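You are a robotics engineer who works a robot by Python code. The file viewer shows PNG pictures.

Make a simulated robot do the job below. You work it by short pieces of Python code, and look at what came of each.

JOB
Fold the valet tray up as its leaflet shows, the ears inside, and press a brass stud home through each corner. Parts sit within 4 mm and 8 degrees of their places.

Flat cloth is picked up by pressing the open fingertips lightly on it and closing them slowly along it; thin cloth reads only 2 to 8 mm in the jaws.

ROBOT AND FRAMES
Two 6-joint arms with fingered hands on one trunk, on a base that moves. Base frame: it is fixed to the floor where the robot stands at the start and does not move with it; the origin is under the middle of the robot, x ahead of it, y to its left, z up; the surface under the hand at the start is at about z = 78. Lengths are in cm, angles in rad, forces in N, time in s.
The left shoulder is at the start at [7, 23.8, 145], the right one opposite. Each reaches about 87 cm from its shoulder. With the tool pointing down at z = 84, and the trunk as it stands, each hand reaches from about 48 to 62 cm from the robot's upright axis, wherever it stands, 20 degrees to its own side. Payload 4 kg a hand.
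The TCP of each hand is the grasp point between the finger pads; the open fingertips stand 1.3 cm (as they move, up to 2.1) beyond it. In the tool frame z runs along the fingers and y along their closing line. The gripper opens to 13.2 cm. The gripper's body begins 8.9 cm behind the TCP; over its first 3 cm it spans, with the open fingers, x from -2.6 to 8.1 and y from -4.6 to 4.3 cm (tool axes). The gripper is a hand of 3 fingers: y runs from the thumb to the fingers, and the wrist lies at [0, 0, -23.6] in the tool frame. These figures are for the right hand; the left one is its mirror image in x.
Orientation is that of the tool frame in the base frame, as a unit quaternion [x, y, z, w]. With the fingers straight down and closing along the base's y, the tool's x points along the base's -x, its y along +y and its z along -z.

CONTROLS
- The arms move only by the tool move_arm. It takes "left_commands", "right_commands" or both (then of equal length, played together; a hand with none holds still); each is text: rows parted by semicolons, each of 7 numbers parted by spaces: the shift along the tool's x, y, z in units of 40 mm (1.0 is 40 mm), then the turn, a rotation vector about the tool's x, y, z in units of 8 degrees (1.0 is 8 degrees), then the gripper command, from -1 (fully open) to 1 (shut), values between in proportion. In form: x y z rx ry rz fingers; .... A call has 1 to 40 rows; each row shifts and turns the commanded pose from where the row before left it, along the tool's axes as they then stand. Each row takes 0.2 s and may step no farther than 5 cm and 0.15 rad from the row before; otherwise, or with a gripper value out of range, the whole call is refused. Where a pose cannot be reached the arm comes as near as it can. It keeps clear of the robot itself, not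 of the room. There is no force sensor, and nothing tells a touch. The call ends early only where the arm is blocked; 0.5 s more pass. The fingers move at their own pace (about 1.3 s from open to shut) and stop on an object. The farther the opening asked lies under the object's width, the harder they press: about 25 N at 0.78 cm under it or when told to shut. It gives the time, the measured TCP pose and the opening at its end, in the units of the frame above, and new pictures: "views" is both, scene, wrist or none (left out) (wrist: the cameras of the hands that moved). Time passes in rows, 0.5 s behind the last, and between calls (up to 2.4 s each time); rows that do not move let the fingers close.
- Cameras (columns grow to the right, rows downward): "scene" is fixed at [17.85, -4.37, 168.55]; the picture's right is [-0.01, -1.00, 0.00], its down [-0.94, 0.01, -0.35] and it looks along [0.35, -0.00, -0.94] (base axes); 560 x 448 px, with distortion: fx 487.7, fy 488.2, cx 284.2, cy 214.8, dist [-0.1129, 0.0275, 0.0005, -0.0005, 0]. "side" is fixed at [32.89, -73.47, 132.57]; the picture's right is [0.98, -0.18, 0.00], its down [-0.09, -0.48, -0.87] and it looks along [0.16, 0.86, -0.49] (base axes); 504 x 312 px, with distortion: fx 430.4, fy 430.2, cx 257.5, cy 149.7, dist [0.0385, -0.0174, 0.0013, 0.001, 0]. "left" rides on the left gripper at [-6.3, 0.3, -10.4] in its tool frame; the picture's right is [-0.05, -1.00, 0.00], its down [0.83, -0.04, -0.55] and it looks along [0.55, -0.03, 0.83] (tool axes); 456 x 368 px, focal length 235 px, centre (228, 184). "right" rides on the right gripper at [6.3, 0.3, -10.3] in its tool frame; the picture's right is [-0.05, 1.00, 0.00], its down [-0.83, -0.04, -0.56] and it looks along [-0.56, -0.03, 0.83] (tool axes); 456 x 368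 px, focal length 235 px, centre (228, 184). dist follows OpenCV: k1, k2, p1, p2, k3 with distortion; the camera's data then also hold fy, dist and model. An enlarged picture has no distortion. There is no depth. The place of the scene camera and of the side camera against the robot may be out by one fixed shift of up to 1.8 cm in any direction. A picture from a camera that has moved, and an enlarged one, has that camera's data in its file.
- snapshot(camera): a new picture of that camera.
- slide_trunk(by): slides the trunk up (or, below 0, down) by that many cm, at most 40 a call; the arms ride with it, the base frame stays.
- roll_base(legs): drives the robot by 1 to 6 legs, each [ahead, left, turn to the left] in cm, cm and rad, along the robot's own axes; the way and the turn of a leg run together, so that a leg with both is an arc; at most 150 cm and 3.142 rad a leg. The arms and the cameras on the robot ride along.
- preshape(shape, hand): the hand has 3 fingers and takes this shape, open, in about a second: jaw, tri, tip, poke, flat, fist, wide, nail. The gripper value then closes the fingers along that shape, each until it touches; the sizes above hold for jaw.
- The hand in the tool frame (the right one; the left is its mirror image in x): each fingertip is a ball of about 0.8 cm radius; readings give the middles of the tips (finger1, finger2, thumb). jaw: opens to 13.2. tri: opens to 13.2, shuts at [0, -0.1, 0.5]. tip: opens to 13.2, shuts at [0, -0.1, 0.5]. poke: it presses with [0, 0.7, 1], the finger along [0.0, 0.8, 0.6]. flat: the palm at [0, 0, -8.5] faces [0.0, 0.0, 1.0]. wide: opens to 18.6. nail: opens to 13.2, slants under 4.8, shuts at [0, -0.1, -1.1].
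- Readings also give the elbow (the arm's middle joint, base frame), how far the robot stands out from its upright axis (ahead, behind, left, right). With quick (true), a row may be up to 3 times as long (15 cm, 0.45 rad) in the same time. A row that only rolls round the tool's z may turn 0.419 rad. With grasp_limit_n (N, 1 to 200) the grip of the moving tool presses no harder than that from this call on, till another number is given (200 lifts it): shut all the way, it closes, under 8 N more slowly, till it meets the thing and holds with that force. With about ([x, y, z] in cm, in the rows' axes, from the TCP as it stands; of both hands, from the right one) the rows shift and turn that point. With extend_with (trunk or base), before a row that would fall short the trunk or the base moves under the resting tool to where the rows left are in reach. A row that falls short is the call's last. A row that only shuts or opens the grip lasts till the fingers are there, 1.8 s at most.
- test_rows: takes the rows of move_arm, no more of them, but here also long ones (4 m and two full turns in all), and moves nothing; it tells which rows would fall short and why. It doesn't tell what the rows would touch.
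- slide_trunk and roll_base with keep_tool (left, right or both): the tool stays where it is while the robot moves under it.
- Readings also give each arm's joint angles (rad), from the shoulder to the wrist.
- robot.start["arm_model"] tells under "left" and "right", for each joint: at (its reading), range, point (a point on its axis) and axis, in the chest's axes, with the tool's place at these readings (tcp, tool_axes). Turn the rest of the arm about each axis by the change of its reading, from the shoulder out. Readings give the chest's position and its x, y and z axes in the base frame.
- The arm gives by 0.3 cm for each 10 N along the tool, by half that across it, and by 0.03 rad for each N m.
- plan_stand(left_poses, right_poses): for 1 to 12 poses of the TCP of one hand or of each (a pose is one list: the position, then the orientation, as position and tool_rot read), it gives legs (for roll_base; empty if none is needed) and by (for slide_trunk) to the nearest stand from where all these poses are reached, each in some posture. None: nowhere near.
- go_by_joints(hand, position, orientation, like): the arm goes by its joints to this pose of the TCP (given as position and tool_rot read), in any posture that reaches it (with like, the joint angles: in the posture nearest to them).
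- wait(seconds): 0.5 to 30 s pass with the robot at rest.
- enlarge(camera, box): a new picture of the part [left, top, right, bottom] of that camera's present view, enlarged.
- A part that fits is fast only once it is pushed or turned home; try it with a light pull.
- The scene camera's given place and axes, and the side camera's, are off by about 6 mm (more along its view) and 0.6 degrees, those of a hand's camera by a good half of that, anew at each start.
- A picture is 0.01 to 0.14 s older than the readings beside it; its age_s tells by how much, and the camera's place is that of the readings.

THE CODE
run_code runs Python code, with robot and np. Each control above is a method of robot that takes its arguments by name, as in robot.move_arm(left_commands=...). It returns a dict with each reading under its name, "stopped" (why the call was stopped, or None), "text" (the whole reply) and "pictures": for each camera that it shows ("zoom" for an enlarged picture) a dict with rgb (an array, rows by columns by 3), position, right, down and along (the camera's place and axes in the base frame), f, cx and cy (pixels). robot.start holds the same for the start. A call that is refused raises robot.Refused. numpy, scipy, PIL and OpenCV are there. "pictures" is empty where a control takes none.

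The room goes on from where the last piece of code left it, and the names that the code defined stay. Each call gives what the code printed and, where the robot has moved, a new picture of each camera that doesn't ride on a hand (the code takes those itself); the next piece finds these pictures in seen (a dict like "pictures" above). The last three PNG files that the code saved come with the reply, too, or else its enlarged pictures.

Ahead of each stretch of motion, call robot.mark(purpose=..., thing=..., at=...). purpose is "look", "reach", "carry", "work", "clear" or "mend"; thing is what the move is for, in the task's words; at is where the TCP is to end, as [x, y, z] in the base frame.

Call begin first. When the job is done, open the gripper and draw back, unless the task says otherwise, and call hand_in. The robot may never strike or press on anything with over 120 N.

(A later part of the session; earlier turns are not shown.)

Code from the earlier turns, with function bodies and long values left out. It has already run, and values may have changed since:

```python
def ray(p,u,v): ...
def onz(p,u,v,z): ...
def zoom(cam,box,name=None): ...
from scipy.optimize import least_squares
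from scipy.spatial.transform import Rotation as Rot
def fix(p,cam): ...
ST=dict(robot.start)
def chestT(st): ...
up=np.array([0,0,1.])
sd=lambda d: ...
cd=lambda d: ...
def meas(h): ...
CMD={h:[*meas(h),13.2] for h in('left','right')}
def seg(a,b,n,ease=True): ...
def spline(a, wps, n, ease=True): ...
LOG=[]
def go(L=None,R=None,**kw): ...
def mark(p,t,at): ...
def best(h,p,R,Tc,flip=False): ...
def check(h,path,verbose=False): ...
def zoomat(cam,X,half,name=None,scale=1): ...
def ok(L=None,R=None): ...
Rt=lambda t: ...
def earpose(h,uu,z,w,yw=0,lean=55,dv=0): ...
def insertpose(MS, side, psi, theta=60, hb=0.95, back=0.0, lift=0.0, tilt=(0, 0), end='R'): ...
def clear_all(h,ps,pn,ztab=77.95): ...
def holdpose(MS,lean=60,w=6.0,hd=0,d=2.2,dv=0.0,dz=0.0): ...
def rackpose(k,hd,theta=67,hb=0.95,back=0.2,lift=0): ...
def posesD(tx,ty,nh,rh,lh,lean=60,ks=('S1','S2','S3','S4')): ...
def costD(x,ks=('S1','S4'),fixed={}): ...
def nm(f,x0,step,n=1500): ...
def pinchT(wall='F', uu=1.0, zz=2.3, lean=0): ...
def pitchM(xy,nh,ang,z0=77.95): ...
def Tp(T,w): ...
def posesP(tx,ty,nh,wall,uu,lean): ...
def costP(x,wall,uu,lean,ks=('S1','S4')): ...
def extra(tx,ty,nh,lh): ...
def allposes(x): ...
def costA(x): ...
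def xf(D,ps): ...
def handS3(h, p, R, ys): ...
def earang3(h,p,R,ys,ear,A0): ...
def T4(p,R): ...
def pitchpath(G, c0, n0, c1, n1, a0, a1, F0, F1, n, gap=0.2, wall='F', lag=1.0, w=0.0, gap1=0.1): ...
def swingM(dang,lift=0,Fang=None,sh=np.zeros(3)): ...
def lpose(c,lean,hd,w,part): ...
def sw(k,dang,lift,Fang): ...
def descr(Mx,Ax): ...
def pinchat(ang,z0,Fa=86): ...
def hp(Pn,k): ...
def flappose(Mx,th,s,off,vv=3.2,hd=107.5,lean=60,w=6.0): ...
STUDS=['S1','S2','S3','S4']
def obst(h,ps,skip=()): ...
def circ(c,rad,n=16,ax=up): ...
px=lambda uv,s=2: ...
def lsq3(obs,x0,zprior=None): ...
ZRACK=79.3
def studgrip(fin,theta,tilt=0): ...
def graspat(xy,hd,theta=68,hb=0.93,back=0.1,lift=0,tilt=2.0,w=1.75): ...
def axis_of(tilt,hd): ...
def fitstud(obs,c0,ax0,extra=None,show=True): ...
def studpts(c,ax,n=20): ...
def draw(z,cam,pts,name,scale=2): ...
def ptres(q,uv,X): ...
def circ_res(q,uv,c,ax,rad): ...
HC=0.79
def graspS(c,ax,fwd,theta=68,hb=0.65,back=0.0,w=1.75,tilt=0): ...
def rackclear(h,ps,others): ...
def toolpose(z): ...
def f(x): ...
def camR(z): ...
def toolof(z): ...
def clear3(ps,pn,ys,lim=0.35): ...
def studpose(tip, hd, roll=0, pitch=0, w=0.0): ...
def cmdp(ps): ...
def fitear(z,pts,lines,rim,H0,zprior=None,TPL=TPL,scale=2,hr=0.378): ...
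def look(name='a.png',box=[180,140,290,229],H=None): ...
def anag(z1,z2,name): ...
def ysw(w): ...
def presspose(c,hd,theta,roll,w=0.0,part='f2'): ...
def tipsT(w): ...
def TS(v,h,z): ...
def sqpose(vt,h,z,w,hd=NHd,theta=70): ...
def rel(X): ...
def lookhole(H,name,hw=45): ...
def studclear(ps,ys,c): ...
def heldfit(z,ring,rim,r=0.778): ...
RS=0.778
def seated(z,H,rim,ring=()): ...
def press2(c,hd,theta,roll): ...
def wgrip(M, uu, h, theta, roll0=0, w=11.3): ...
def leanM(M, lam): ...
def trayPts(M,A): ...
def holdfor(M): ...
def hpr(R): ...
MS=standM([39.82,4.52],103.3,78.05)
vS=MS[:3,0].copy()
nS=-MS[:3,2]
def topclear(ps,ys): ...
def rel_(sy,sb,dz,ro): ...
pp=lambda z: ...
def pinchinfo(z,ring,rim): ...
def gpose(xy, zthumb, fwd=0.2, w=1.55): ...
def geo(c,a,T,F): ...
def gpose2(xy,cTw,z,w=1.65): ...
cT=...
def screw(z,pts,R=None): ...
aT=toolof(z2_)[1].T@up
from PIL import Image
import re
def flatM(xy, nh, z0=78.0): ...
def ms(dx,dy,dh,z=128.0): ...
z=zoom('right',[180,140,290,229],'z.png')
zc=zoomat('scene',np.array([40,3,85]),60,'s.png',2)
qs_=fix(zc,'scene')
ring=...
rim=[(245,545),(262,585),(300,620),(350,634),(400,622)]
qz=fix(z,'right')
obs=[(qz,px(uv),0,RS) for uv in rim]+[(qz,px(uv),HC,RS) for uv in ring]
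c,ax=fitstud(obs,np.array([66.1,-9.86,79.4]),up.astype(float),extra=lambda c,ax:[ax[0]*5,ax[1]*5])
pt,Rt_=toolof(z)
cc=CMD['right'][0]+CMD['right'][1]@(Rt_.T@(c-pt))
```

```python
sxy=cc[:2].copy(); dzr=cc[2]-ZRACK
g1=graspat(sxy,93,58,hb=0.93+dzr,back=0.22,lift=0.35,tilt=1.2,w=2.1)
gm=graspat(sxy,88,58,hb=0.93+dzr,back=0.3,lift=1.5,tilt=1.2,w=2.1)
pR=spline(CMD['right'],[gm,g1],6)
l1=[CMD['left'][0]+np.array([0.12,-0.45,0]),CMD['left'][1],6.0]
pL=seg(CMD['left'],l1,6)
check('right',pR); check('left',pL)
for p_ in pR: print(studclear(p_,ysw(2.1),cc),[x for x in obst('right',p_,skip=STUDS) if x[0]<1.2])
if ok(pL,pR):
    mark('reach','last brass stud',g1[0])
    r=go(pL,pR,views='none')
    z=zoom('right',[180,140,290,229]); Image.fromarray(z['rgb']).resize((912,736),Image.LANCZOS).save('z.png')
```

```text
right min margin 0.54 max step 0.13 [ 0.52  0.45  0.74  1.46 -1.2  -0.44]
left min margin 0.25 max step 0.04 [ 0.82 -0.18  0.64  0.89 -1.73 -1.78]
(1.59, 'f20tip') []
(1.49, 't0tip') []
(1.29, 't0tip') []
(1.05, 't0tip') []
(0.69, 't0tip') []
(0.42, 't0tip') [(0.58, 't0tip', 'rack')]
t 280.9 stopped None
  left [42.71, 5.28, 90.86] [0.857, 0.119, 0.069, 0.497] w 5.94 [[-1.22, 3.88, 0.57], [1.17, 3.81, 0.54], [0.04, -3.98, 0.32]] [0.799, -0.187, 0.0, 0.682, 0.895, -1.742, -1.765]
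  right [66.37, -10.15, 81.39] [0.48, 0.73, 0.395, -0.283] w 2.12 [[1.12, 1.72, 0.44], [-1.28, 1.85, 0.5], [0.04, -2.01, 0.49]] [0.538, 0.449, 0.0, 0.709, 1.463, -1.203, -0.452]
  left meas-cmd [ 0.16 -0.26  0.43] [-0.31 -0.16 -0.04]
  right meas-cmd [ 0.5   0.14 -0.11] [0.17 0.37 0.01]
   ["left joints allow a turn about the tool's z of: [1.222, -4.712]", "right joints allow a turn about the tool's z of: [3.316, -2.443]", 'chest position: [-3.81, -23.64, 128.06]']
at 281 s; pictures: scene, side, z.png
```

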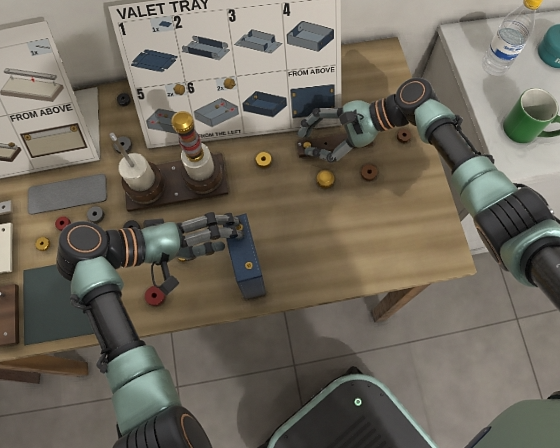

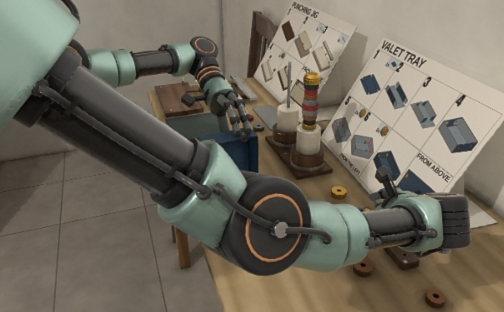

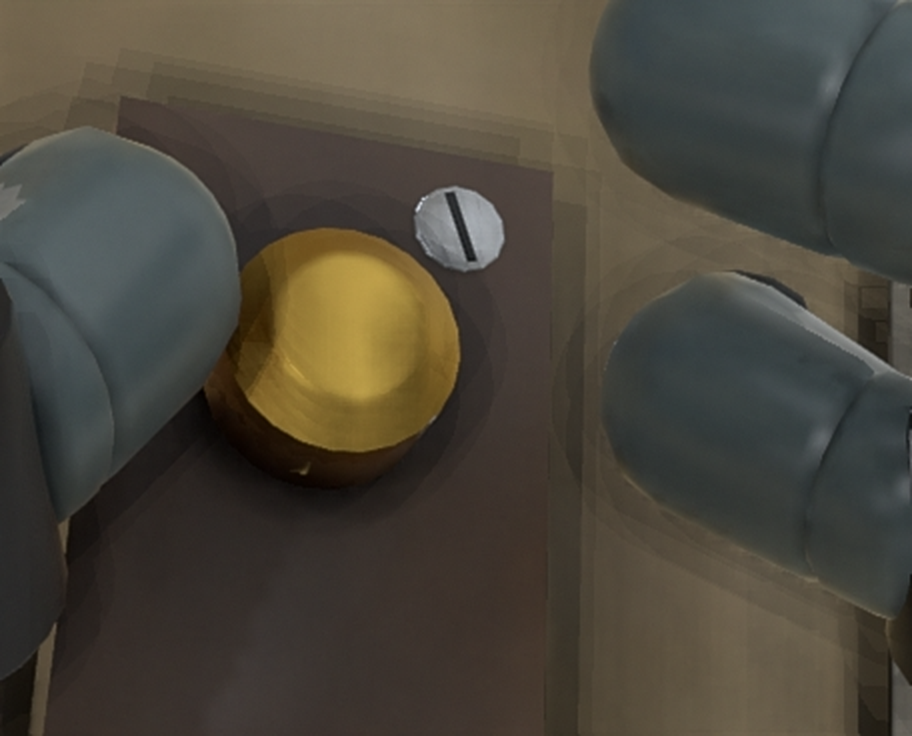

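```python
ring=[(243,272),(280,240),(335,228),(390,239),(435,273),(459,325),(456,375),(432,422),(395,447),(350,452),(300,440),(260,415),(238,385)]
rim=[(207,400),(225,440),(260,472),(310,488),(355,484),(390,467)]
def look(z,ring,rim,upright=True):
    qz=fix(z,'right'); pt,Rt_=toolof(z)
    obs=[(qz,px(uv),0,RS) for uv in rim]+[(qz,px(uv),HC,RS) for uv in ring]
    c,ax=fitstud(obs,np.array([66.1,-9.86,79.4]),up.astype(float))
    if upright: c,ax=fitstud(obs,np.array([66.1,-9.86,79.4]),up.astype(float),extra=lambda c,ax:[ax[0]*5,ax[1]*5])
    ct,at=Rt_.T@(c-pt),Rt_.T@ax
    f=np.array(ST['right_fingertips']); print('tool',pt,'ct',ct,'at',at); geo(ct,at,f[2],f[1])
    return ct,at,qz,c
ct,at,qz,c=look(z,ring,rim)
cc=CMD['right'][0]+CMD['right'][1]@ct; print('stud in cmd frame',cc)
for nm_,uv in[('cornerR',(553,172)),('cornerL',(120,97)),('edgeR',(545,735)),('edgeL',(50,735)),('screw',(459,228))]:
    X=onz(qz,*px(uv),c[2]); d=X-c; ra=np.array([cd(99.3),sd(99.3),0]); print(nm_,'along %.2f left %.2f'%(d@ra,d@np.cross(up,ra)))
g2=graspat(cc[:2],93,58,hb=0.93+cc[2]-ZRACK,back=0.22,lift=0,tilt=1.2,w=2.1); print(g2[0]-CMD['right'][0])
ct2=g2[1].T@(cc-g2[0]); at2=g2[1].T@up
for F,T_ in[([-1.24,1.43,0.5],[0,-1.53,0.42]),([-1.28,1.85,0.5],[0.04,-2.01,0.49])]: geo(ct2,at2,T_,F)
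```

```text
stud [66.06 -9.77 79.53] tilt 2.3 hd -79.1 rms 0.008 max 0.017
stud [66.06 -9.79 79.53] tilt 0.1 hd -87.4 rms 0.013 max 0.022
tool [ 66.24 -10.09  81.41] ct [-1.27 -0.67  1.25] at [ 0.79  0.3  -0.53]
['h 1.03 r 1.74', 'h 1.16 r 2.36'] off-diameter 12.0
stud in cmd frame [65.7  -9.99 79.63]
cornerR along 1.94 left -1.66
cornerL along 1.93 left 1.54
edgeR along -2.23 left -1.66
edgeL along -2.57 left 1.50
screw along 1.35 left -0.96
[-0.38 -0.02 -0.21]
['h 0.97 r 1.66', 'h 0.86 r 1.58'] off-diameter 16.3
['h 0.81 r 2.12', 'h 0.96 r 1.98'] off-diameter 11.5
at 281 s; pictures: none, as the robot has not moved
```

```python
pR=seg(CMD['right'],g2,2)
mark('reach','last brass stud',g2[0])
r=go(None,pR,views='none')
z=zoom('right',[180,140,290,229]); Image.fromarray(z['rgb']).resize((912,736),Image.LANCZOS).save('z.png')
```

```text
t 281.8 stopped None
  left [42.71, 5.29, 90.84] [0.857, 0.119, 0.069, 0.497] w 5.96 [[-1.22, 3.88, 0.57], [1.17, 3.81, 0.54], [0.04, -3.98, 0.32]] [0.801, -0.187, 0.0, 0.682, 0.895, -1.742, -1.765]
  right [65.84, -10.37, 81.13] [0.48, 0.73, 0.395, -0.283] w 2.12 [[1.12, 1.72, 0.44], [-1.28, 1.85, 0.5], [0.04, -2.01, 0.49]] [0.511, 0.45, 0.0, 0.742, 1.468, -1.196, -0.443]
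  left meas-cmd [ 0.16 -0.25  0.41] [-0.31 -0.16 -0.04]
  right meas-cmd [ 0.35 -0.06 -0.16] [0.17 0.37 0.01]
   ["right joints allow a turn about the tool's z of: [3.316, -2.443]", 'chest position: [-3.81, -23.63, 128.06]']
at 282 s; pictures: scene, side, z.png
```

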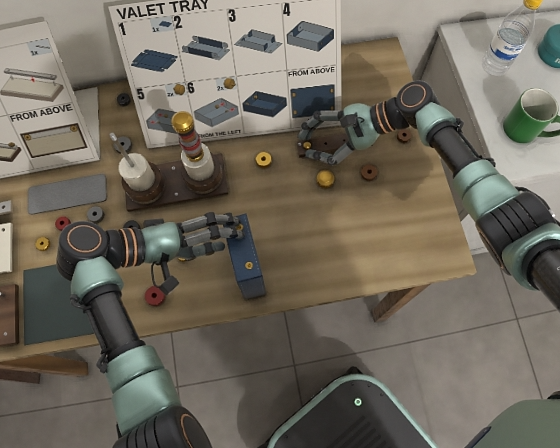

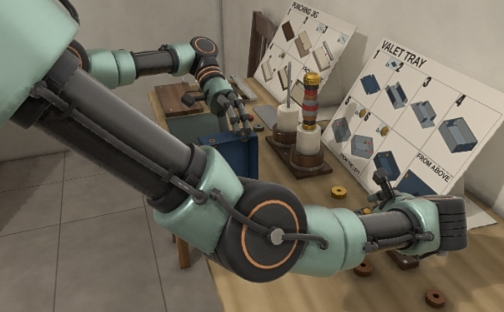

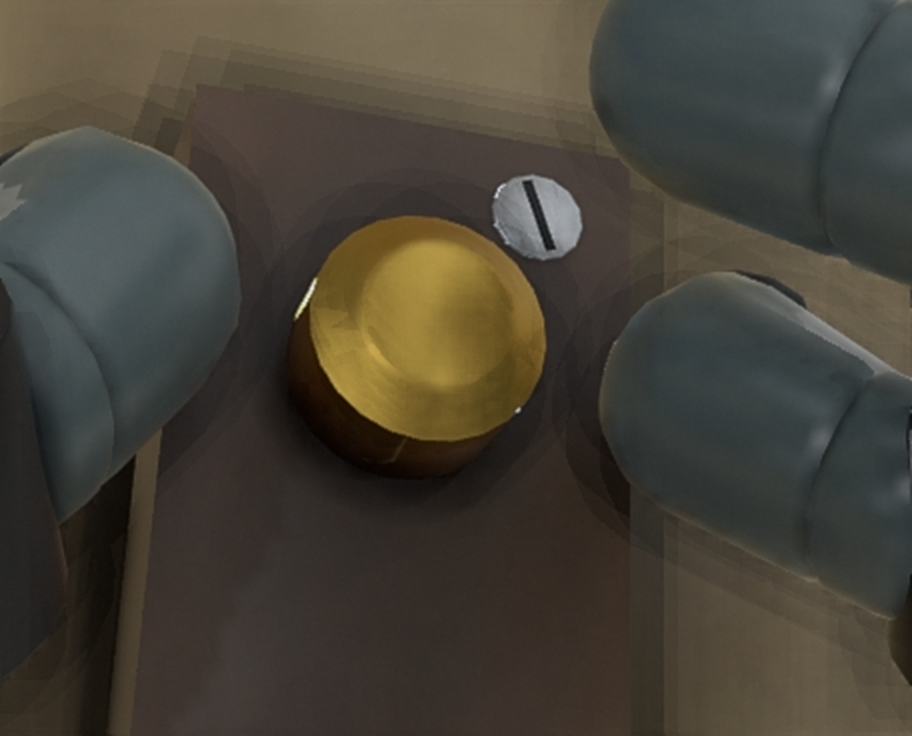

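```python
ring=[(310,315),(320,270),(350,235),(410,215),(465,224),(515,258),(543,310),(542,365),(518,410),(480,434),(435,441),(385,430),(340,395),(318,355)]
rim=[(287,365),(298,412),(330,450),(375,474),(420,479),(460,468)]
ct,at,qz,c=look(z,ring,rim)
geo(ct,at,[0,-1.53,0.42],[-1.24,1.43,0.5])
```

```text
stud [66.18 -9.86 79.61] tilt 2.3 hd -123.7 rms 0.004 max 0.009
stud [66.17 -9.89 79.63] tilt 0.1 hd -117.0 rms 0.010 max 0.025
tool [ 65.86 -10.33  81.25] ct [-1.19 -0.12  1.21] at [ 0.79  0.3  -0.53]
['h 0.78 r 2.24', 'h 0.90 r 1.89'] off-diameter 17.7
['h 0.93 r 1.78', 'h 0.81 r 1.50'] off-diameter 24.3
at 282 s; pictures: none, as the robot has not moved
```

```python
fw=np.array([cd(93),sd(93),0]); lf=np.cross(up,fw)
c0=CMD['right']; a=[c0[0]+fw*0.13-lf*0.1+up*0.04,c0[1],2.1]
pR=[a,a,[a[0],a[1],0.0]]
mark('reach','last brass stud',a[0])
r=go(None,pR,views='none',grasp_limit_n=5)
z=zoom('right',[180,140,290,229]); Image.fromarray(z['rgb']).resize((912,736),Image.LANCZOS).save('z.png')
```

```text
t 283.3 stopped None
  left [42.71, 5.29, 90.85] [0.857, 0.119, 0.069, 0.497] w 5.96 [[-1.22, 3.88, 0.57], [1.17, 3.81, 0.54], [0.04, -3.98, 0.32]] [0.799, -0.187, 0.0, 0.682, 0.897, -1.742, -1.765]
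  right [65.87, -10.06, 81.23] [0.48, 0.73, 0.396, -0.282] w 0.48 [[1.2, 0.59, 0.49], [-1.24, 1.38, 0.64], [-0.03, -1.31, 0.39]] [0.513, 0.449, 0.0, 0.744, 1.466, -1.196, -0.44]
  left meas-cmd [ 0.16 -0.25  0.42] [-0.31 -0.16 -0.04]
  right meas-cmd [ 0.29  0.11 -0.1 ] [ 0.19  0.23 -0.07]
   ["right joints allow a turn about the tool's z of: [3.316, -2.443]", 'chest position: [-3.81, -23.63, 128.06]']
at 283 s; pictures: scene, side, z.png
```

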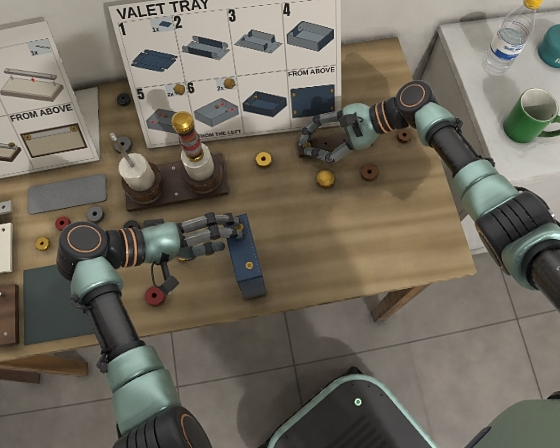

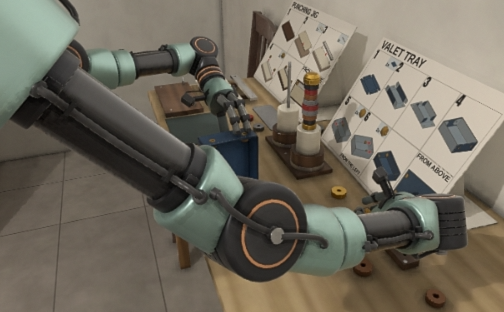

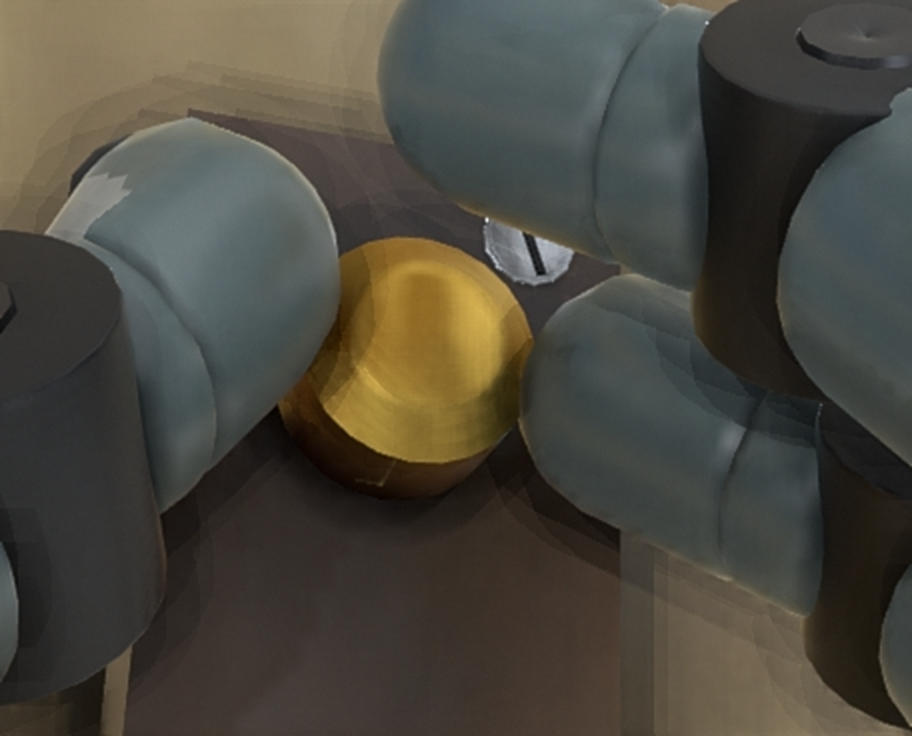

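```python
ring=[(342,257),(375,241),(415,237),(460,250),(500,279),(527,325),(510,432),(480,455),(430,464),(380,453),(340,428),(316,395)]
rim=[(280,410),(300,450),(340,484),(390,499),(440,494)]
ct,at,qz,c=look(z,ring,rim)
ct,at,qz,c=look(z,ring,rim,False)
```

```text
stud [66.04 -9.76 79.6 ] tilt 2.1 hd -85.1 rms 0.006 max 0.013
stud [66.04 -9.79 79.63] tilt 0.1 hd -93.6 rms 0.011 max 0.021
tool [ 65.74 -10.12  81.38] ct [-1.35 -0.19  1.19] at [ 0.79  0.31 -0.53]
['h 1.13 r 1.54', 'h 0.86 r 1.43'] off-diameter 13.7
stud [66.04 -9.76 79.6 ] tilt 2.1 hd -85.1 rms 0.006 max 0.013
tool [ 65.74 -10.12  81.38] ct [-1.36 -0.19  1.24] at [ 0.77  0.3  -0.56]
['h 1.16 r 1.54', 'h 0.90 r 1.42'] off-diameter 13.8
at 283 s; pictures: none, as the robot has not moved
```

```python
c0=CMD['right']
pR=[[c0[0]+up*d,c0[1],0.0] for d in(0.2,0.5,1.0,1.6)]
mark('carry','last brass stud',pR[-1][0])
r=go(None,pR,views='none',grasp_limit_n=5)
z=zoom('right',[180,140,290,229]); Image.fromarray(z['rgb']).resize((912,736),Image.LANCZOS).save('z.png')
```

```text
t 284.6 stopped None
  left [42.71, 5.29, 90.85] [0.857, 0.119, 0.069, 0.497] w 5.97 [[-1.22, 3.88, 0.57], [1.19, 3.85, 0.54], [0.04, -3.98, 0.32]] [0.799, -0.187, 0.0, 0.682, 0.895, -1.742, -1.765]
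  right [65.87, -10.06, 82.8] [0.481, 0.73, 0.395, -0.282] w 0.0 [[1.17, 0.49, 0.49], [-1.17, 0.71, 0.52], [0.03, -0.84, 0.27]] [0.483, 0.464, 0.0, 0.836, 1.459, -1.204, -0.368]
  left meas-cmd [ 0.16 -0.25  0.42] [-0.31 -0.16 -0.04]
  right meas-cmd [ 0.29  0.11 -0.13] [ 0.08  0.33 -0.12]
   ["right joints allow a turn about the tool's z of: [3.316, -2.618]", 'chest position: [-3.81, -23.63, 128.05]']
at 285 s; pictures: scene, side, z.png
```

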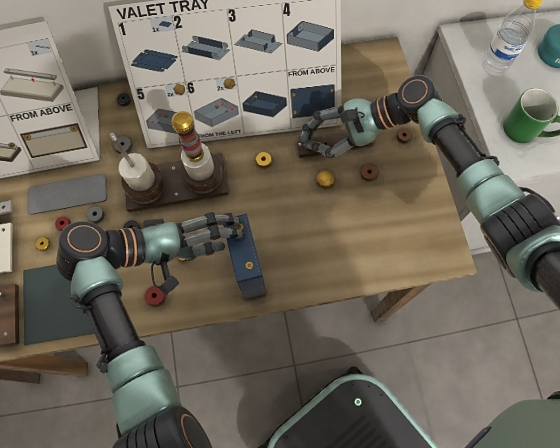

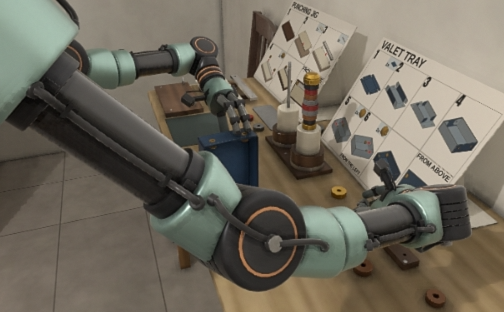

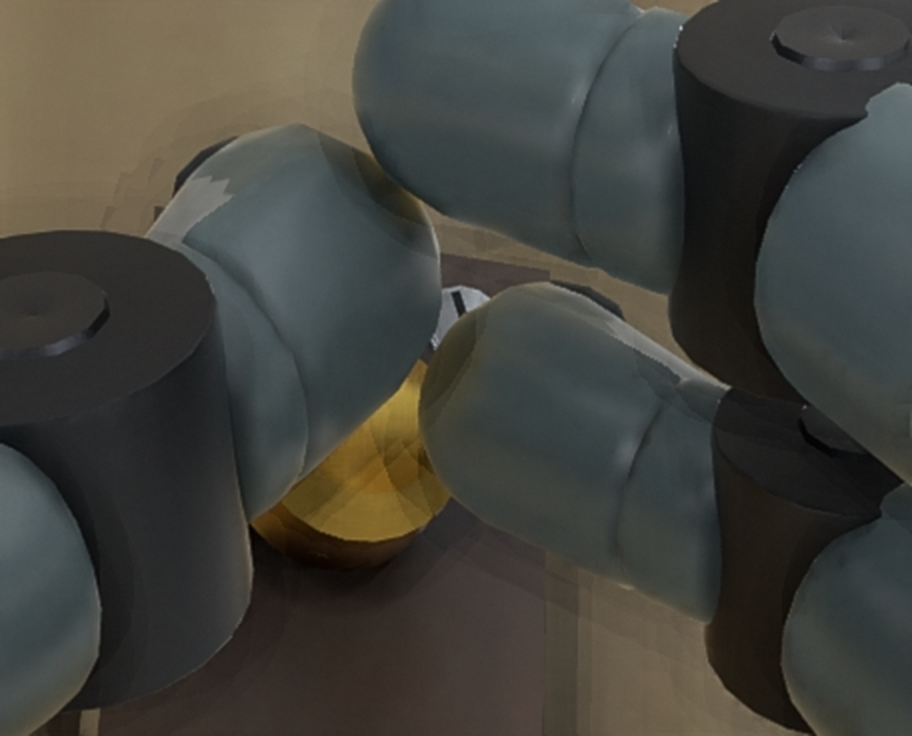

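```python
def field(t,k):
    m=re.search(re.escape(k)+r': (.*)',t); return eval(m.group(1)) if m else None
for t in LOG:
    p=field(t,'right_position'); ts=field(t,'time_s')
    if p is None or ts<120: continue
    R=Rot.from_quat(field(t,'right_tool_rot')).as_matrix()
    w=field(t,'right_grip_width')
    if w<2.6: print(ts,p,'hpr',np.round(hpr(R),0),'w',w,field(t,'right_fingertips'))
```

```text
123.7 [45.6, 3.32, 87.03] hpr [88. 93.  6.] w 0.02 [[1.23, 0.52, 0.49], [-1.21, 0.51, 0.4], [-0.02, -0.9, 0.31]]
126.0 [46.04, 2.99, 90.47] hpr [95. 95. -4.] w 0.1 [[1.2, 0.48, 0.44], [-1.27, 0.62, 0.61], [-0.02, -0.9, 0.31]]
127.9 [46.15, 2.92, 87.11] hpr [95. 95. -4.] w 0.09 [[1.21, 0.53, 0.39], [-1.27, 0.62, 0.61], [0.03, -0.74, 0.19]]
130.6 [45.68, 3.76, 89.3] hpr [95. 94. -4.] w 0.04 [[1.16, 0.63, 0.58], [-1.27, 0.62, 0.61], [0.03, -0.74, 0.19]]
133.0 [46.29, 2.53, 86.97] hpr [92. 95. -2.] w 0.0 [[1.16, 0.63, 0.58], [-1.27, 0.62, 0.61], [0.03, -0.74, 0.19]]
136.0 [46.41, 2.54, 86.87] hpr [92. 95. -2.] w 0.0 [[1.16, 0.63, 0.58], [-1.27, 0.62, 0.61], [0.03, -0.74, 0.19]]
137.3 [46.17, 2.51, 86.84] hpr [88. 95. -2.] w 0.0 [[1.18, 0.66, 0.5], [-1.27, 0.62, 0.61], [0.03, -0.74, 0.19]]
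142.8 [67.02, -22.7, 82.55] hpr [ 53.  68. -22.] w 1.74 [[1.26, 1.79, 0.5], [-1.22, 1.62, 0.57], [0.0, -1.84, 0.43]]
144.1 [67.86, -21.9, 81.05] hpr [ 53.  68. -21.] w 1.74 [[1.26, 1.79, 0.5], [-1.22, 1.62, 0.57], [0.0, -1.84, 0.43]]
145.3 [67.66, -21.94, 81.12] hpr [ 53.  68. -21.] w 0.66 [[1.11, 0.71, 0.58], [-1.25, 1.34, 0.55], [0.04, -1.49, 0.45]]
146.8 [67.57, -21.83, 83.95] hpr [ 53.  68. -20.] w 0.02 [[1.2, 0.34, 0.51], [-1.27, 0.5, 0.44], [0.05, -0.54, 0.32]]
149.3 [68.85, -20.87, 82.75] hpr [ 10.  29. -20.] w 1.73 [[1.23, 1.58, 0.49], [-1.28, 1.66, 0.48], [-0.05, -1.82, 0.39]]
150.6 [68.72, -20.58, 81.05] hpr [  8.  30. -19.] w 1.79 [[1.23, 1.58, 0.49], [-1.28, 1.66, 0.48], [-0.03, -1.71, 0.31]]
151.3 [68.62, -20.74, 81.31] hpr [  8.  30. -19.] w 0.62 [[1.16, 0.89, 0.55], [-1.27, 1.39, 0.65], [0.01, -1.41, 0.51]]
153.3 [68.54, -20.9, 83.42] hpr [  8.  30. -19.] w 0.48 [[1.24, 0.54, 0.43], [-1.27, 1.39, 0.65], [0.0, -1.2, 0.46]]
157.8 [43.2, 1.98, 81.65] hpr [ 59.  70. -21.] w 0.48 [[1.24, 0.54, 0.43], [-1.27, 1.39, 0.65], [0.0, -1.2, 0.46]]
158.8 [43.31, 2.51, 80.41] hpr [ 59.  70. -21.] w 0.48 [[1.24, 0.54, 0.43], [-1.27, 1.39, 0.65], [0.0, -1.2, 0.46]]
159.6 [43.59, 2.67, 80.3] hpr [ 59.  70. -21.] w 0.48 [[1.24, 0.54, 0.43], [-1.27, 1.39, 0.65], [0.0, -1.2, 0.46]]
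160.7 [43.51, 2.6, 80.0] hpr [ 59.  70. -21.] w 0.49 [[1.24, 0.54, 0.43], [-1.27, 1.39, 0.65], [0.0, -1.2, 0.46]]
161.5 [43.47, 2.62, 79.97] hpr [ 59.  70. -22.] w 0.55 [[1.24, 0.54, 0.43], [-1.27, 1.39, 0.65], [0.0, -1.2, 0.46]]
162.8 [43.46, 2.52, 81.59] hpr [ 59.  70. -21.] w 1.46 [[1.14, 1.55, 0.47], [-1.19, 1.63, 0.51], [-0.03, -1.56, 0.43]]
164.7 [43.18, 3.27, 81.09] hpr [ 70.  70. -19.] w 0.0 [[1.2, 0.31, 0.41], [-1.22, 0.27, 0.39], [0.0, 0.04, 0.08]]
168.9 [42.96, 1.88, 82.26] hpr [ 70.  69. -19.] w 1.25 [[1.22, 1.36, 0.48], [-1.25, 1.33, 0.46], [0.04, -1.48, 0.45]]
171.2 [43.51, 2.49, 80.06] hpr [ 59.  70. -21.] w 0.67 [[1.13, 0.8, 0.5], [-1.23, 1.52, 0.6], [0.04, -1.38, 0.49]]
172.1 [43.55, 2.53, 80.61] hpr [ 59.  70. -21.] w 0.33 [[1.1, 0.45, 0.44], [-1.17, 1.25, 0.49], [-0.1, -0.91, 0.41]]
183.2 [67.22, -17.82, 82.62] hpr [ 66.  59. -20.] w 1.83 [[1.18, 1.75, 0.49], [-1.24, 1.51, 0.54], [0.04, -1.75, 0.35]]
184.4 [67.07, -18.01, 81.02] hpr [ 66.  59. -20.] w 1.76 [[1.18, 1.75, 0.49], [-1.24, 1.51, 0.54], [0.0, -1.71, 0.37]]
186.6 [67.17, -18.01, 82.2] hpr [ 66.  59. -20.] w 0.47 [[1.18, 0.58, 0.55], [-1.25, 1.49, 0.63], [-0.01, -1.14, 0.38]]
191.1 [38.16, 0.64, 81.66] hpr [148.  59. -21.] w 0.46 [[1.18, 0.58, 0.55], [-1.25, 1.49, 0.63], [-0.01, -1.14, 0.38]]
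192.9 [37.5, 0.84, 80.96] hpr [148.  59. -21.] w 0.46 [[1.18, 0.58, 0.55], [-1.25, 1.49, 0.63], [-0.01, -1.14, 0.38]]
194.1 [37.33, 0.99, 80.41] hpr [148.  59. -21.] w 0.54 [[1.18, 0.58, 0.55], [-1.2, 1.26, 0.53], [-0.01, -1.14, 0.38]]
195.5 [37.71, 0.96, 82.01] hpr [148.  59. -21.] w 1.16 [[1.3, 1.43, 0.47], [-1.2, 1.51, 0.43], [-0.07, -1.62, 0.36]]
198.6 [37.07, 1.36, 81.39] hpr [137.  69.   2.] w 0.0 [[1.22, 0.16, 0.36], [-1.18, -0.03, 0.31], [0.0, -0.12, 0.12]]
228.3 [66.36, -14.16, 82.47] hpr [ 67.  66. -20.] w 1.63 [[1.21, 1.62, 0.49], [-1.24, 1.63, 0.48], [0.05, -1.85, 0.38]]
229.5 [66.44, -13.93, 81.15] hpr [ 68.  67. -20.] w 1.7 [[1.21, 1.62, 0.49], [-1.24, 1.63, 0.48], [0.05, -1.85, 0.38]]
231.8 [66.4, -14.01, 82.41] hpr [ 67.  66. -20.] w 0.59 [[1.21, 0.63, 0.44], [-1.2, 1.29, 0.62], [0.02, -1.45, 0.43]]
236.2 [42.94, 2.27, 81.32] hpr [ 62.  67. -20.] w 0.68 [[1.21, 0.63, 0.44], [-1.2, 1.37, 0.69], [0.0, -1.19, 0.4]]
237.1 [43.48, 2.78, 80.96] hpr [ 62.  67. -20.] w 0.69 [[1.21, 0.63, 0.44], [-1.2, 1.37, 0.69], [0.02, -1.16, 0.4]]
238.2 [43.46, 2.69, 80.09] hpr [ 62.  67. -20.] w 0.69 [[1.21, 0.63, 0.44], [-1.2, 1.37, 0.69], [0.02, -1.16, 0.4]]
239.7 [43.3, 2.71, 81.37] hpr [ 60.  67. -23.] w 1.15 [[1.23, 1.35, 0.52], [-1.15, 1.5, 0.58], [-0.05, -1.49, 0.39]]
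241.9 [43.37, 3.21, 81.33] hpr [ 62.  70. -12.] w 0.0 [[1.16, 0.19, 0.44], [-1.27, 0.22, 0.31], [0.06, -0.09, 0.05]]
246.0 [65.92, -9.79, 82.46] hpr [ 68.  50. -20.] w 1.8 [[1.26, 1.73, 0.51], [-1.26, 1.61, 0.53], [-0.04, -1.82, 0.4]]
247.3 [65.87, -10.1, 81.23] hpr [ 68.  50. -20.] w 1.72 [[1.26, 1.73, 0.51], [-1.26, 1.61, 0.53], [-0.04, -1.72, 0.36]]
249.0 [65.92, -10.09, 82.43] hpr [ 68.  50. -20.] w 0.12 [[1.21, 0.61, 0.51], [-1.22, 0.65, 0.54], [-0.03, -0.85, 0.29]]
250.6 [65.94, -10.01, 81.06] hpr [ 68.  50. -20.] w 1.75 [[1.15, 1.71, 0.4], [-1.15, 1.58, 0.62], [-0.08, -1.6, 0.32]]
252.6 [66.06, -9.96, 81.07] hpr [ 68.  50. -20.] w 0.67 [[1.26, 0.4, 0.36], [-1.23, 1.23, 0.62], [-0.02, -1.36, 0.43]]
254.2 [66.04, -9.96, 82.44] hpr [ 68.  50. -20.] w 0.01 [[1.22, 0.46, 0.47], [-1.23, 0.51, 0.53], [0.02, -0.82, 0.44]]
255.3 [65.82, -10.05, 82.29] hpr [ 69.  50. -27.] w 1.56 [[1.22, 1.52, 0.58], [-1.22, 1.61, 0.53], [-0.01, -1.73, 0.31]]
256.6 [65.55, -9.73, 81.23] hpr [ 69.  50. -27.] w 1.69 [[1.22, 1.52, 0.58], [-1.22, 1.61, 0.53], [-0.04, -1.42, 0.32]]
258.7 [65.71, -9.79, 81.53] hpr [ 69.  50. -27.] w 0.81 [[1.17, 0.39, 0.36], [-1.16, 1.21, 0.42], [0.08, -1.1, 0.24]]
260.8 [65.45, -10.0, 82.13] hpr [ 68.  58. -21.] w 1.54 [[1.22, 1.59, 0.54], [-1.16, 1.6, 0.46], [-0.04, -1.71, 0.41]]
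262.0 [65.55, -9.71, 81.21] hpr [ 68.  58. -20.] w 1.56 [[1.22, 1.59, 0.54], [-1.18, 1.61, 0.64], [-0.07, -1.59, 0.39]]
264.0 [65.69, -9.81, 80.93] hpr [ 68.  59. -21.] w 0.78 [[1.21, 0.58, 0.41], [-1.21, 1.55, 0.5], [-0.01, -1.21, 0.26]]
265.3 [65.65, -9.93, 82.28] hpr [ 68.  58. -21.] w 0.32 [[1.23, 0.52, 0.51], [-1.2, 0.96, 0.42], [-0.02, -0.94, 0.31]]
267.1 [65.55, -9.92, 80.82] hpr [ 68.  58. -20.] w 1.67 [[1.23, 1.62, 0.58], [-1.16, 1.65, 0.64], [0.06, -1.77, 0.4]]
268.0 [65.55, -9.92, 80.81] hpr [ 68.  58. -20.] w 1.19 [[1.19, 0.53, 0.53], [-1.22, 1.63, 0.53], [0.06, -1.77, 0.4]]
269.4 [65.71, -10.06, 81.03] hpr [ 68.  58. -20.] w 1.28 [[1.24, 0.53, 0.41], [-1.25, 1.62, 0.61], [0.06, -1.77, 0.4]]
271.4 [65.71, -9.89, 81.12] hpr [ 68.  58. -20.] w 1.24 [[1.23, 1.51, 0.59], [-1.16, 1.52, 0.52], [0.03, -1.51, 0.39]]
272.6 [65.73, -9.9, 81.17] hpr [ 67.  58. -21.] w 0.34 [[1.21, 0.5, 0.36], [-1.26, 1.34, 0.59], [0.0, -1.03, 0.33]]
273.4 [65.71, -9.89, 81.1] hpr [ 68.  58. -21.] w 0.34 [[1.21, 0.5, 0.36], [-1.26, 1.34, 0.59], [0.02, -0.87, 0.36]]
275.5 [65.77, -10.11, 83.26] hpr [ 68.  58. -21.] w 2.12 [[1.12, 1.72, 0.44], [-1.28, 1.85, 0.5], [0.04, -2.01, 0.49]]
278.5 [65.61, -9.53, 83.31] hpr [ 68.  58. -21.] w 2.12 [[1.12, 1.72, 0.44], [-1.28, 1.85, 0.5], [0.04, -2.01, 0.49]]
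280.9 [66.37, -10.15, 81.39] hpr [ 92.  58. -21.] w 2.12 [[1.12, 1.72, 0.44], [-1.28, 1.85, 0.5], [0.04, -2.01, 0.49]]
281.8 [65.84, -10.37, 81.13] hpr [ 92.  58. -21.] w 2.12 [[1.12, 1.72, 0.44], [-1.28, 1.85, 0.5], [0.04, -2.01, 0.49]]
283.3 [65.87, -10.06, 81.23] hpr [ 92.  58. -21.] w 0.48 [[1.2, 0.59, 0.49], [-1.24, 1.38, 0.64], [-0.03, -1.31, 0.39]]
284.6 [65.87, -10.06, 82.8] hpr [ 92.  58. -21.] w 0.0 [[1.17, 0.49, 0.49], [-1.17, 0.71, 0.52], [0.03, -0.84, 0.27]]
at 285 s; pictures: none, as the robot has not moved
```

```python
for t in LOG:
    for h in('left','right'):
        m=re.search(h+r'_shape: (.*)',t)
        if m and m.group(1) not in('wide','jaw'):
            R=Rot.from_quat(field(t,h+'_tool_rot')).as_matrix()
            print(field(t,'time_s'),h,m.group(1),field(t,h+'_position'),np.round(hpr(R)),'w',field(t,h+'_grip_width'),field(t,h+'_fingertips'))
import glob,os
print(sorted(glob.glob('*.png'),key=os.path.getmtime))
```

```text
10.3 left tip [39.63, 21.07, 95.64] [-165.    0.  -15.] w 13.19 [[-1.23, 7.33, 0.48], [1.17, 7.36, 0.53], [-0.01, -7.41, 0.35]]
10.3 right nail [52.18, -3.33, 82.88] [-122.    0.  122.] w 4.38 [[1.23, 3.06, -1.14], [-1.21, 3.1, -1.05], [0.06, -3.24, -1.19]]
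12.1 left tip [39.47, 21.09, 95.7] [-165.    0.  -15.] w 13.19 [[-1.23, 7.33, 0.48], [1.17, 7.36, 0.53], [-0.01, -7.41, 0.35]]
12.1 right nail [52.36, -3.26, 77.88] [-154.    2.   91.] w 4.45 [[1.23, 3.06, -1.14], [-1.21, 3.1, -1.05], [0.06, -3.24, -1.19]]
13.2 left tip [39.54, 21.2, 95.68] [-165.    0.  -15.] w 13.19 [[-1.23, 7.33, 0.48], [1.17, 7.36, 0.53], [-0.01, -7.41, 0.35]]
13.2 right nail [52.13, -3.4, 77.49] [-156.    2.   88.] w 3.11 [[1.2, 2.0, -1.44], [-1.19, 2.02, -1.33], [0.0, -1.82, -1.59]]
18.1 left tip [40.1, 0.28, 80.39] [ -65.   60. -180.] w 2.93 [[-1.21, 2.36, 0.5], [1.2, 2.09, 0.5], [-0.01, -2.43, 0.38]]
18.1 right nail [51.49, -3.63, 77.89] [-159.    4.   86.] w 4.41 [[1.22, 3.12, -1.14], [-1.15, 3.06, -1.08], [-0.09, -3.23, -1.2]]
19.1 left tip [40.11, 0.28, 80.31] [ -65.   60. -180.] w 2.91 [[-1.21, 2.36, 0.5], [1.15, 2.09, 0.46], [-0.01, -2.43, 0.38]]
19.1 right nail [50.58, -4.11, 78.01] [-158.    5.   87.] w 4.57 [[1.24, 3.24, -0.98], [-1.22, 3.22, -0.98], [-0.09, -3.23, -1.2]]
21.1 left tip [39.98, 0.23, 80.3] [ -65.   60. -180.] w 2.93 [[-1.21, 2.36, 0.5], [1.21, 2.35, 0.45], [-0.01, -2.43, 0.38]]
21.1 right nail [49.81, -4.47, 79.56] [-156.    5.   89.] w 4.44 [[1.13, 2.97, -1.11], [-1.25, 3.15, -1.12], [-0.09, -3.23, -1.2]]
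22.7 left tip [40.0, 0.25, 80.31] [ -65.   60. -180.] w 2.95 [[-1.21, 2.36, 0.5], [1.21, 2.35, 0.45], [-0.01, -2.43, 0.38]]
22.7 right nail [47.24, -5.03, 82.79] [127.  21.   9.] w 4.44 [[1.2, 3.12, -1.14], [-1.25, 3.15, -1.12], [-0.09, -3.23, -1.2]]
26.1 left tip [40.01, 0.26, 80.32] [ -65.   60. -180.] w 2.93 [[-1.21, 2.36, 0.5], [1.21, 2.35, 0.45], [-0.01, -2.43, 0.38]]
26.1 right tip [43.85, -3.45, 79.98] [122.  42.  -1.] w 1.06 [[1.12, 0.31, 0.07], [-1.21, 0.33, 0.09], [0.04, -0.61, -0.1]]
28.0 left tip [37.28, 1.82, 80.39] [ -65.   60. -179.] w 2.93 [[-1.21, 2.36, 0.5], [1.28, 2.23, 0.43], [-0.01, -2.43, 0.38]]
28.0 right tip [41.24, -1.92, 80.46] [121.  42.  -1.] w 1.11 [[1.23, 1.31, 0.53], [-1.18, 1.8, 0.74], [0.01, -1.55, 0.42]]
32.8 left tip [30.88, 0.78, 78.94] [ -57.   74. -114.] w 2.87 [[-1.21, 2.36, 0.5], [1.2, 2.24, 0.59], [-0.01, -2.43, 0.38]]
32.8 right tip [41.24, -2.02, 80.44] [135.  42.  -1.] w 1.12 [[1.23, 1.31, 0.53], [-1.17, 1.29, 0.49], [0.01, -1.55, 0.42]]
35.9 left tip [34.97, 2.78, 82.06] [ -63.   63. -174.] w 2.81 [[-1.21, 2.36, 0.5], [1.2, 2.24, 0.59], [0.03, -2.22, 0.39]]
35.9 right tip [41.42, -2.04, 80.55] [135.  42.  -1.] w 1.1 [[1.23, 1.31, 0.53], [-1.21, 1.51, 0.56], [0.01, -1.55, 0.42]]
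36.9 left tip [33.68, 2.28, 82.5] [ -62.   63. -174.] w 2.82 [[-1.21, 2.36, 0.5], [1.2, 2.24, 0.59], [0.02, -2.35, 0.38]]
36.9 right tip [41.28, -2.01, 80.32] [135.  43.  -1.] w 1.16 [[1.23, 1.31, 0.53], [-1.21, 1.43, 0.52], [0.01, -1.55, 0.42]]
38.3 left tip [32.92, 1.53, 81.15] [ -65.   66. -155.] w 2.84 [[-1.21, 2.36, 0.5], [1.2, 2.24, 0.59], [0.04, -2.42, 0.39]]
38.3 right tip [41.27, -2.01, 80.31] [135.  43.  -1.] w 1.1 [[1.23, 1.31, 0.53], [-1.15, 1.09, 0.52], [0.01, -1.55, 0.42]]
40.8 left tip [32.37, 1.24, 80.61] [ -51.   71. -143.] w 0.11 [[-1.19, 0.76, 0.42], [1.18, 0.78, 0.45], [0.02, -0.74, 0.44]]
40.8 right tip [41.15, -2.01, 80.41] [135.  43.  -1.] w 1.02 [[1.23, 1.31, 0.53], [-1.2, 1.29, 0.61], [0.01, -1.55, 0.42]]
44.8 left tip [32.05, 0.94, 80.83] [ -48.   74. -131.] w 0.01 [[-1.2, 0.79, 0.57], [1.18, 0.72, 0.39], [0.02, -0.74, 0.44]]
44.8 right tip [49.49, 2.97, 81.9] [114.  42.  35.] w 4.98 [[1.24, 3.28, 0.56], [-1.25, 3.27, 0.54], [-0.01, -3.37, 0.5]]
49.8 left tip [38.99, 4.83, 91.35] [-80.  71. 142.] w 0.01 [[-1.22, 0.6, 0.43], [1.23, 0.78, 0.52], [0.02, -0.74, 0.44]]
49.8 right tip [49.52, 2.96, 81.92] [114.  42.  35.] w 4.98 [[1.24, 3.28, 0.56], [-1.25, 3.27, 0.54], [-0.01, -3.37, 0.5]]
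54.1 left tip [36.95, 3.9, 91.27] [-80.  71. 142.] w 0.0 [[-1.19, 0.7, 0.43], [1.22, 0.77, 0.49], [-0.02, -0.83, 0.43]]
54.1 right tip [42.6, -1.08, 81.1] [124.  52.  42.] w 0.97 [[1.17, 1.28, 0.57], [-1.15, 1.22, 0.55], [0.02, -1.36, 0.36]]
56.4 left tip [39.75, 5.1, 92.05] [-77.  69. 150.] w 0.0 [[-1.19, 0.7, 0.43], [1.23, 0.59, 0.36], [-0.02, -0.83, 0.43]]
56.4 right tip [43.33, -0.32, 80.91] [134.  46.  75.] w 0.91 [[1.17, 1.28, 0.57], [-1.18, 1.24, 0.55], [-0.06, -1.38, 0.5]]
60.9 left tip [32.09, 2.73, 80.82] [ -51.   70. -143.] w 0.0 [[-1.13, 0.7, 0.39], [1.22, 0.74, 0.5], [-0.02, -0.83, 0.43]]
60.9 right tip [45.57, -9.51, 86.28] [114.  55.  -0.] w 0.91 [[1.17, 1.28, 0.57], [-1.18, 1.24, 0.55], [-0.06, -1.38, 0.5]]
63.7 left tip [36.9, 9.86, 85.3] [ -68.   55. -180.] w 2.31 [[-1.18, 1.88, 0.5], [1.2, 1.89, 0.47], [-0.04, -2.19, 0.4]]
63.7 right tip [45.56, -9.51, 86.32] [114.  55.  -0.] w 0.91 [[1.17, 1.28, 0.57], [-1.18, 1.24, 0.55], [-0.06, -1.38, 0.5]]
['c.png', 'a.png', 'b.png', 'r.png', 'd.png', 's.png', 'z.png']
at 285 s; pictures: none, as the robot has not moved
```

```python
Th=np.array([0,-1.25,0.40]); F2=np.array([-1.22,1.40,0.62])
print('S2 held'); geo(cT,aT,Th,F2)
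print('last'); geo(ct,at,Th,F2)
# ball centres from the picture taken when shut on the stud
qz=fix(z,'right'); pt,Rt_=toolof(z)
def ballfit(arc,x,rad=None):
    rays=np.array([Rt_.T@ray(qz,*px(uv))[1] for uv in arc]); rays/=np.linalg.norm(rays,axis=1)[:,None]; o=Rt_.T@(np.array(qz['position'])-pt)
    def f(v):
        c_=np.array([x,v[0],v[1]])-o; return np.linalg.norm(c_-rays*(rays@c_)[:,None],axis=1)-(v[2] if rad is None else rad)
    s=least_squares(f,[-1.3 if x==0 else 1.4,0.5,0.85]); return np.round(s.x,3),np.round(np.std(s.fun),3)
print('thumb shut',ballfit([(250,135),(300,170),(330,215),(340,270),(335,320)],0),ballfit([(250,135),(300,170),(330,215),(340,270),(335,320)],0,0.9))
print('f2 shut',ballfit([(570,300),(535,335),(521,390),(527,440),(555,485)],-1.2),ballfit([(570,300),(535,335),(521,390),(527,440),(555,485)],-1.2,0.8))
print('thumb open',ballfit([(150,143),(200,178),(230,220),(241,275),(237,325)],0,0.9),'f2 open',ballfit([(650,300),(615,340),(600,395),(607,445),(635,485)],-1.2,0.8))
ring=[(283,505),(310,528),(352,541),(395,537),(425,524),(448,502)]; rim=[(252,525),(285,555),(335,570),(380,563),(408,545)]
ct3,at3,qz,c=look(z,ring,rim)
cc3=CMD['right'][0]+CMD['right'][1]@ct3; cc2=g2[0]+g2[1]@np.array([-1.19,-0.12,1.21]); print(cc3,cc2)
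```

```text
S2 held
['h 1.09 r 1.68', 'h 0.78 r 1.23'] off-diameter 4.3
last
['h 1.20 r 1.49', 'h 0.93 r 1.44'] off-diameter 12.7
thumb shut (array([-1.33,  0.6 ,  0.93]), np.float64(0.004)) (array([-1.3 ,  0.63,  0.85]), np.float64(0.006))
f2 shut (array([1.48, 0.79, 0.8 ]), np.float64(0.007)) (array([1.48, 0.79, 0.85]), np.float64(0.007))
thumb open (array([-1.91,  0.58,  0.85]), np.float64(0.006)) f2 open (array([1.99, 0.73, 0.85]), np.float64(0.004))
stud [66.08 -9.87 79.7 ] tilt 2.3 hd -104.6 rms 0.003 max 0.007
stud [66.16 -9.72 79.18] tilt 0.1 hd -84.6 rms 0.010 max 0.018
tool [ 65.81 -10.13  82.83] ct [-2.83 -0.7   2.27] at [ 0.79  0.3  -0.53]
['h 3.28 r 1.20', 'h 2.67 r 0.82'] off-diameter 44.5
[65.96 -9.76 79.28] [65.8  -9.88 79.68]
at 285 s; pictures: none, as the robot has not moved
```

```python
ra=np.array([cd(99.3),sd(99.3),0]); rl=np.cross(up,ra)
def pinchpose(cw,hd,th,hT,hF,back,Th=Th,F2=F2,rT=1.52):
    # squeezed thumb and finger 2 centres at heights hT,hF over the head's underside cw
    L=(F2-Th); D=np.linalg.norm(L); L=L/D; z_=np.array([0,0,1.]); z_=z_-L*(L@z_); z_/=np.linalg.norm(z_)
    f_=np.array([cd(hd),sd(hd),0]); rt=np.cross(f_,up); s_=(hF-hT)/D; Lw=rt*np.sqrt(1-s_*s_)+up*s_; u_=np.cross(Lw,f_)
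    zw=sd(th)*f_-cd(th)*u_
    R=np.stack([Lw,zw,np.cross(Lw,zw)],1)@np.stack([L,z_,np.cross(L,z_)],0)
    return [cw+up*hT-rt*rT-f_*back-R@Th,R,1.5]
for th in(56,60,63):
  for hd in(93,98,103):
    g=pinchpose(cc2,hd,th,0.93,0.88,0.1)
    X_,r_,N_=handS3('right',g[0],g[1],(0.55,1.40,-1.25)); D=X_-cc2
    out=[(n_,np.round([d@ra,d@rl,d[2]],2)) for n_,d in zip(N_,D) if n_ in('tnail','f2nail') and d[2]<0.3]
    print(th,hd,'m %.2f'%best('right',g[0],g[1],chestT(ST))[1],np.round(hpr(g[1]),1),out,[x for x in obst('right',g,skip=STUDS) if x[0]<1.5 and x[2]!='rack'])
```

```text
56 93 m 0.70 [ 88.5  56.  -26.4] [('f2nail', array([ 0.21, -1.68,  0.04])), ('tnail', array([ 0.59,  1.56, -0.14])), ('tnail', array([0.01, 2.03, 0.09]))] [(0.88, 't1', 'cap'), (1.27, 'tnail', 'table')]
56 98 m 0.56 [ 93.5  56.  -26.4] [('f2nail', array([ 0.35, -1.65,  0.04])), ('tnail', array([ 0.45,  1.61, -0.14])), ('tnail', array([-0.17,  2.02,  0.09]))] [(1.25, 't1', 'cap'), (1.27, 'tnail', 'table')]
56 103 m 0.36 [ 98.5  56.  -26.4] [('f2nail', array([ 0.5 , -1.62,  0.04])), ('tnail', array([ 0.31,  1.64, -0.14])), ('tnail', array([-0.34,  2.  ,  0.09]))] [(1.27, 'tnail', 'table')]
60 93 m 0.63 [ 88.6  60.  -26.1] [('f2nail', array([ 0.27, -1.69,  0.07])), ('tnail', array([ 0.66,  1.56, -0.1 ])), ('tnail', array([0.07, 2.03, 0.09]))] [(0.68, 't2', 'cap'), (1.3, 'tnail', 'table')]
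60 98 m 0.47 [ 93.6  60.  -26.1] [('f2nail', array([ 0.41, -1.66,  0.07])), ('tnail', array([ 0.52,  1.61, -0.1 ])), ('tnail', array([-0.11,  2.02,  0.09]))] [(1.11, 't1', 'cap'), (1.3, 'tnail', 'table')]
60 103 m 0.19 [ 98.6  60.  -26.1] [('f2nail', array([ 0.55, -1.61,  0.07])), ('tnail', array([ 0.38,  1.65, -0.1 ])), ('tnail', array([-0.29,  2.01,  0.09]))] [(1.3, 'tnail', 'table')]
63 93 m 0.57 [ 88.7  63.  -25.8] [('f2nail', array([ 0.31, -1.69,  0.1 ])), ('tnail', array([ 0.71,  1.55, -0.07])), ('tnail', array([0.11, 2.02, 0.09]))] [(0.54, 't2', 'cap'), (1.33, 'tnail', 'table')]
63 98 m 0.38 [ 93.7  63.  -25.8] [('f2nail', array([ 0.45, -1.66,  0.1 ])), ('tnail', array([ 0.58,  1.61, -0.07])), ('tnail', array([-0.07,  2.02,  0.09]))] [(1.02, 't1', 'cap'), (1.33, 'tnail', 'table')]
63 103 m -0.40 [ 98.7  63.  -25.8] [('f2nail', array([ 0.59, -1.61,  0.1 ])), ('tnail', array([ 0.43,  1.65, -0.07])), ('tnail', array([-0.24,  2.01,  0.09]))] [(1.33, 'tnail', 'table')]
at 285 s; pictures: none, as the robot has not moved
```

```python
def PP(cw,lift=0,w=1.55):
    g=pinchpose(cw,98.5,59,1.0,0.92,0.1); return [g[0]+up*lift,g[1],w]
g1=PP(cc2,0.42)
c0=CMD['right']
m_=seg(c0,g1,4)
pR=[[p_[0]+up*d,p_[1],1.55] for p_,d in zip(m_,(0.15,0.35,0.25,0))]
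check('right',pR); print(g1[0]-c0[0])
if ok(None,pR):
    mark('mend','last brass stud',g1[0])
    r=go(None,pR,views='none')
    z=zoom('right',[180,140,290,229]); Image.fromarray(z['rgb']).resize((912,736),Image.LANCZOS).save('z.png')
```

```text
right min margin 0.49 max step 0.07 [ 0.54  0.45  0.69  1.48 -1.24 -0.56]
[-0.14 -0.01 -1.17]
t 285.9 stopped None
  left [42.71, 5.29, 90.85] [0.857, 0.119, 0.069, 0.497] w 5.94 [[-1.22, 3.88, 0.57], [1.19, 3.82, 0.52], [0.04, -3.98, 0.32]] [0.799, -0.187, 0.0, 0.682, 0.895, -1.742, -1.765]
  right [65.68, -10.06, 81.72] [0.436, 0.752, 0.407, -0.279] w 1.65 [[1.23, 1.66, 0.43], [-1.26, 1.5, 0.43], [-0.08, -1.7, 0.39]] [0.55, 0.449, 0.0, 0.688, 1.477, -1.237, -0.564]
  left meas-cmd [ 0.16 -0.25  0.42] [-0.31 -0.16 -0.04]
  right meas-cmd [ 0.24  0.12 -0.04] [ 0.19  0.03 -0.09]
   ["right joints allow a turn about the tool's z of: [3.491, -2.443]", 'chest position: [-3.81, -23.63, 128.05]']
at 286 s; pictures: scene, side, z.png
```

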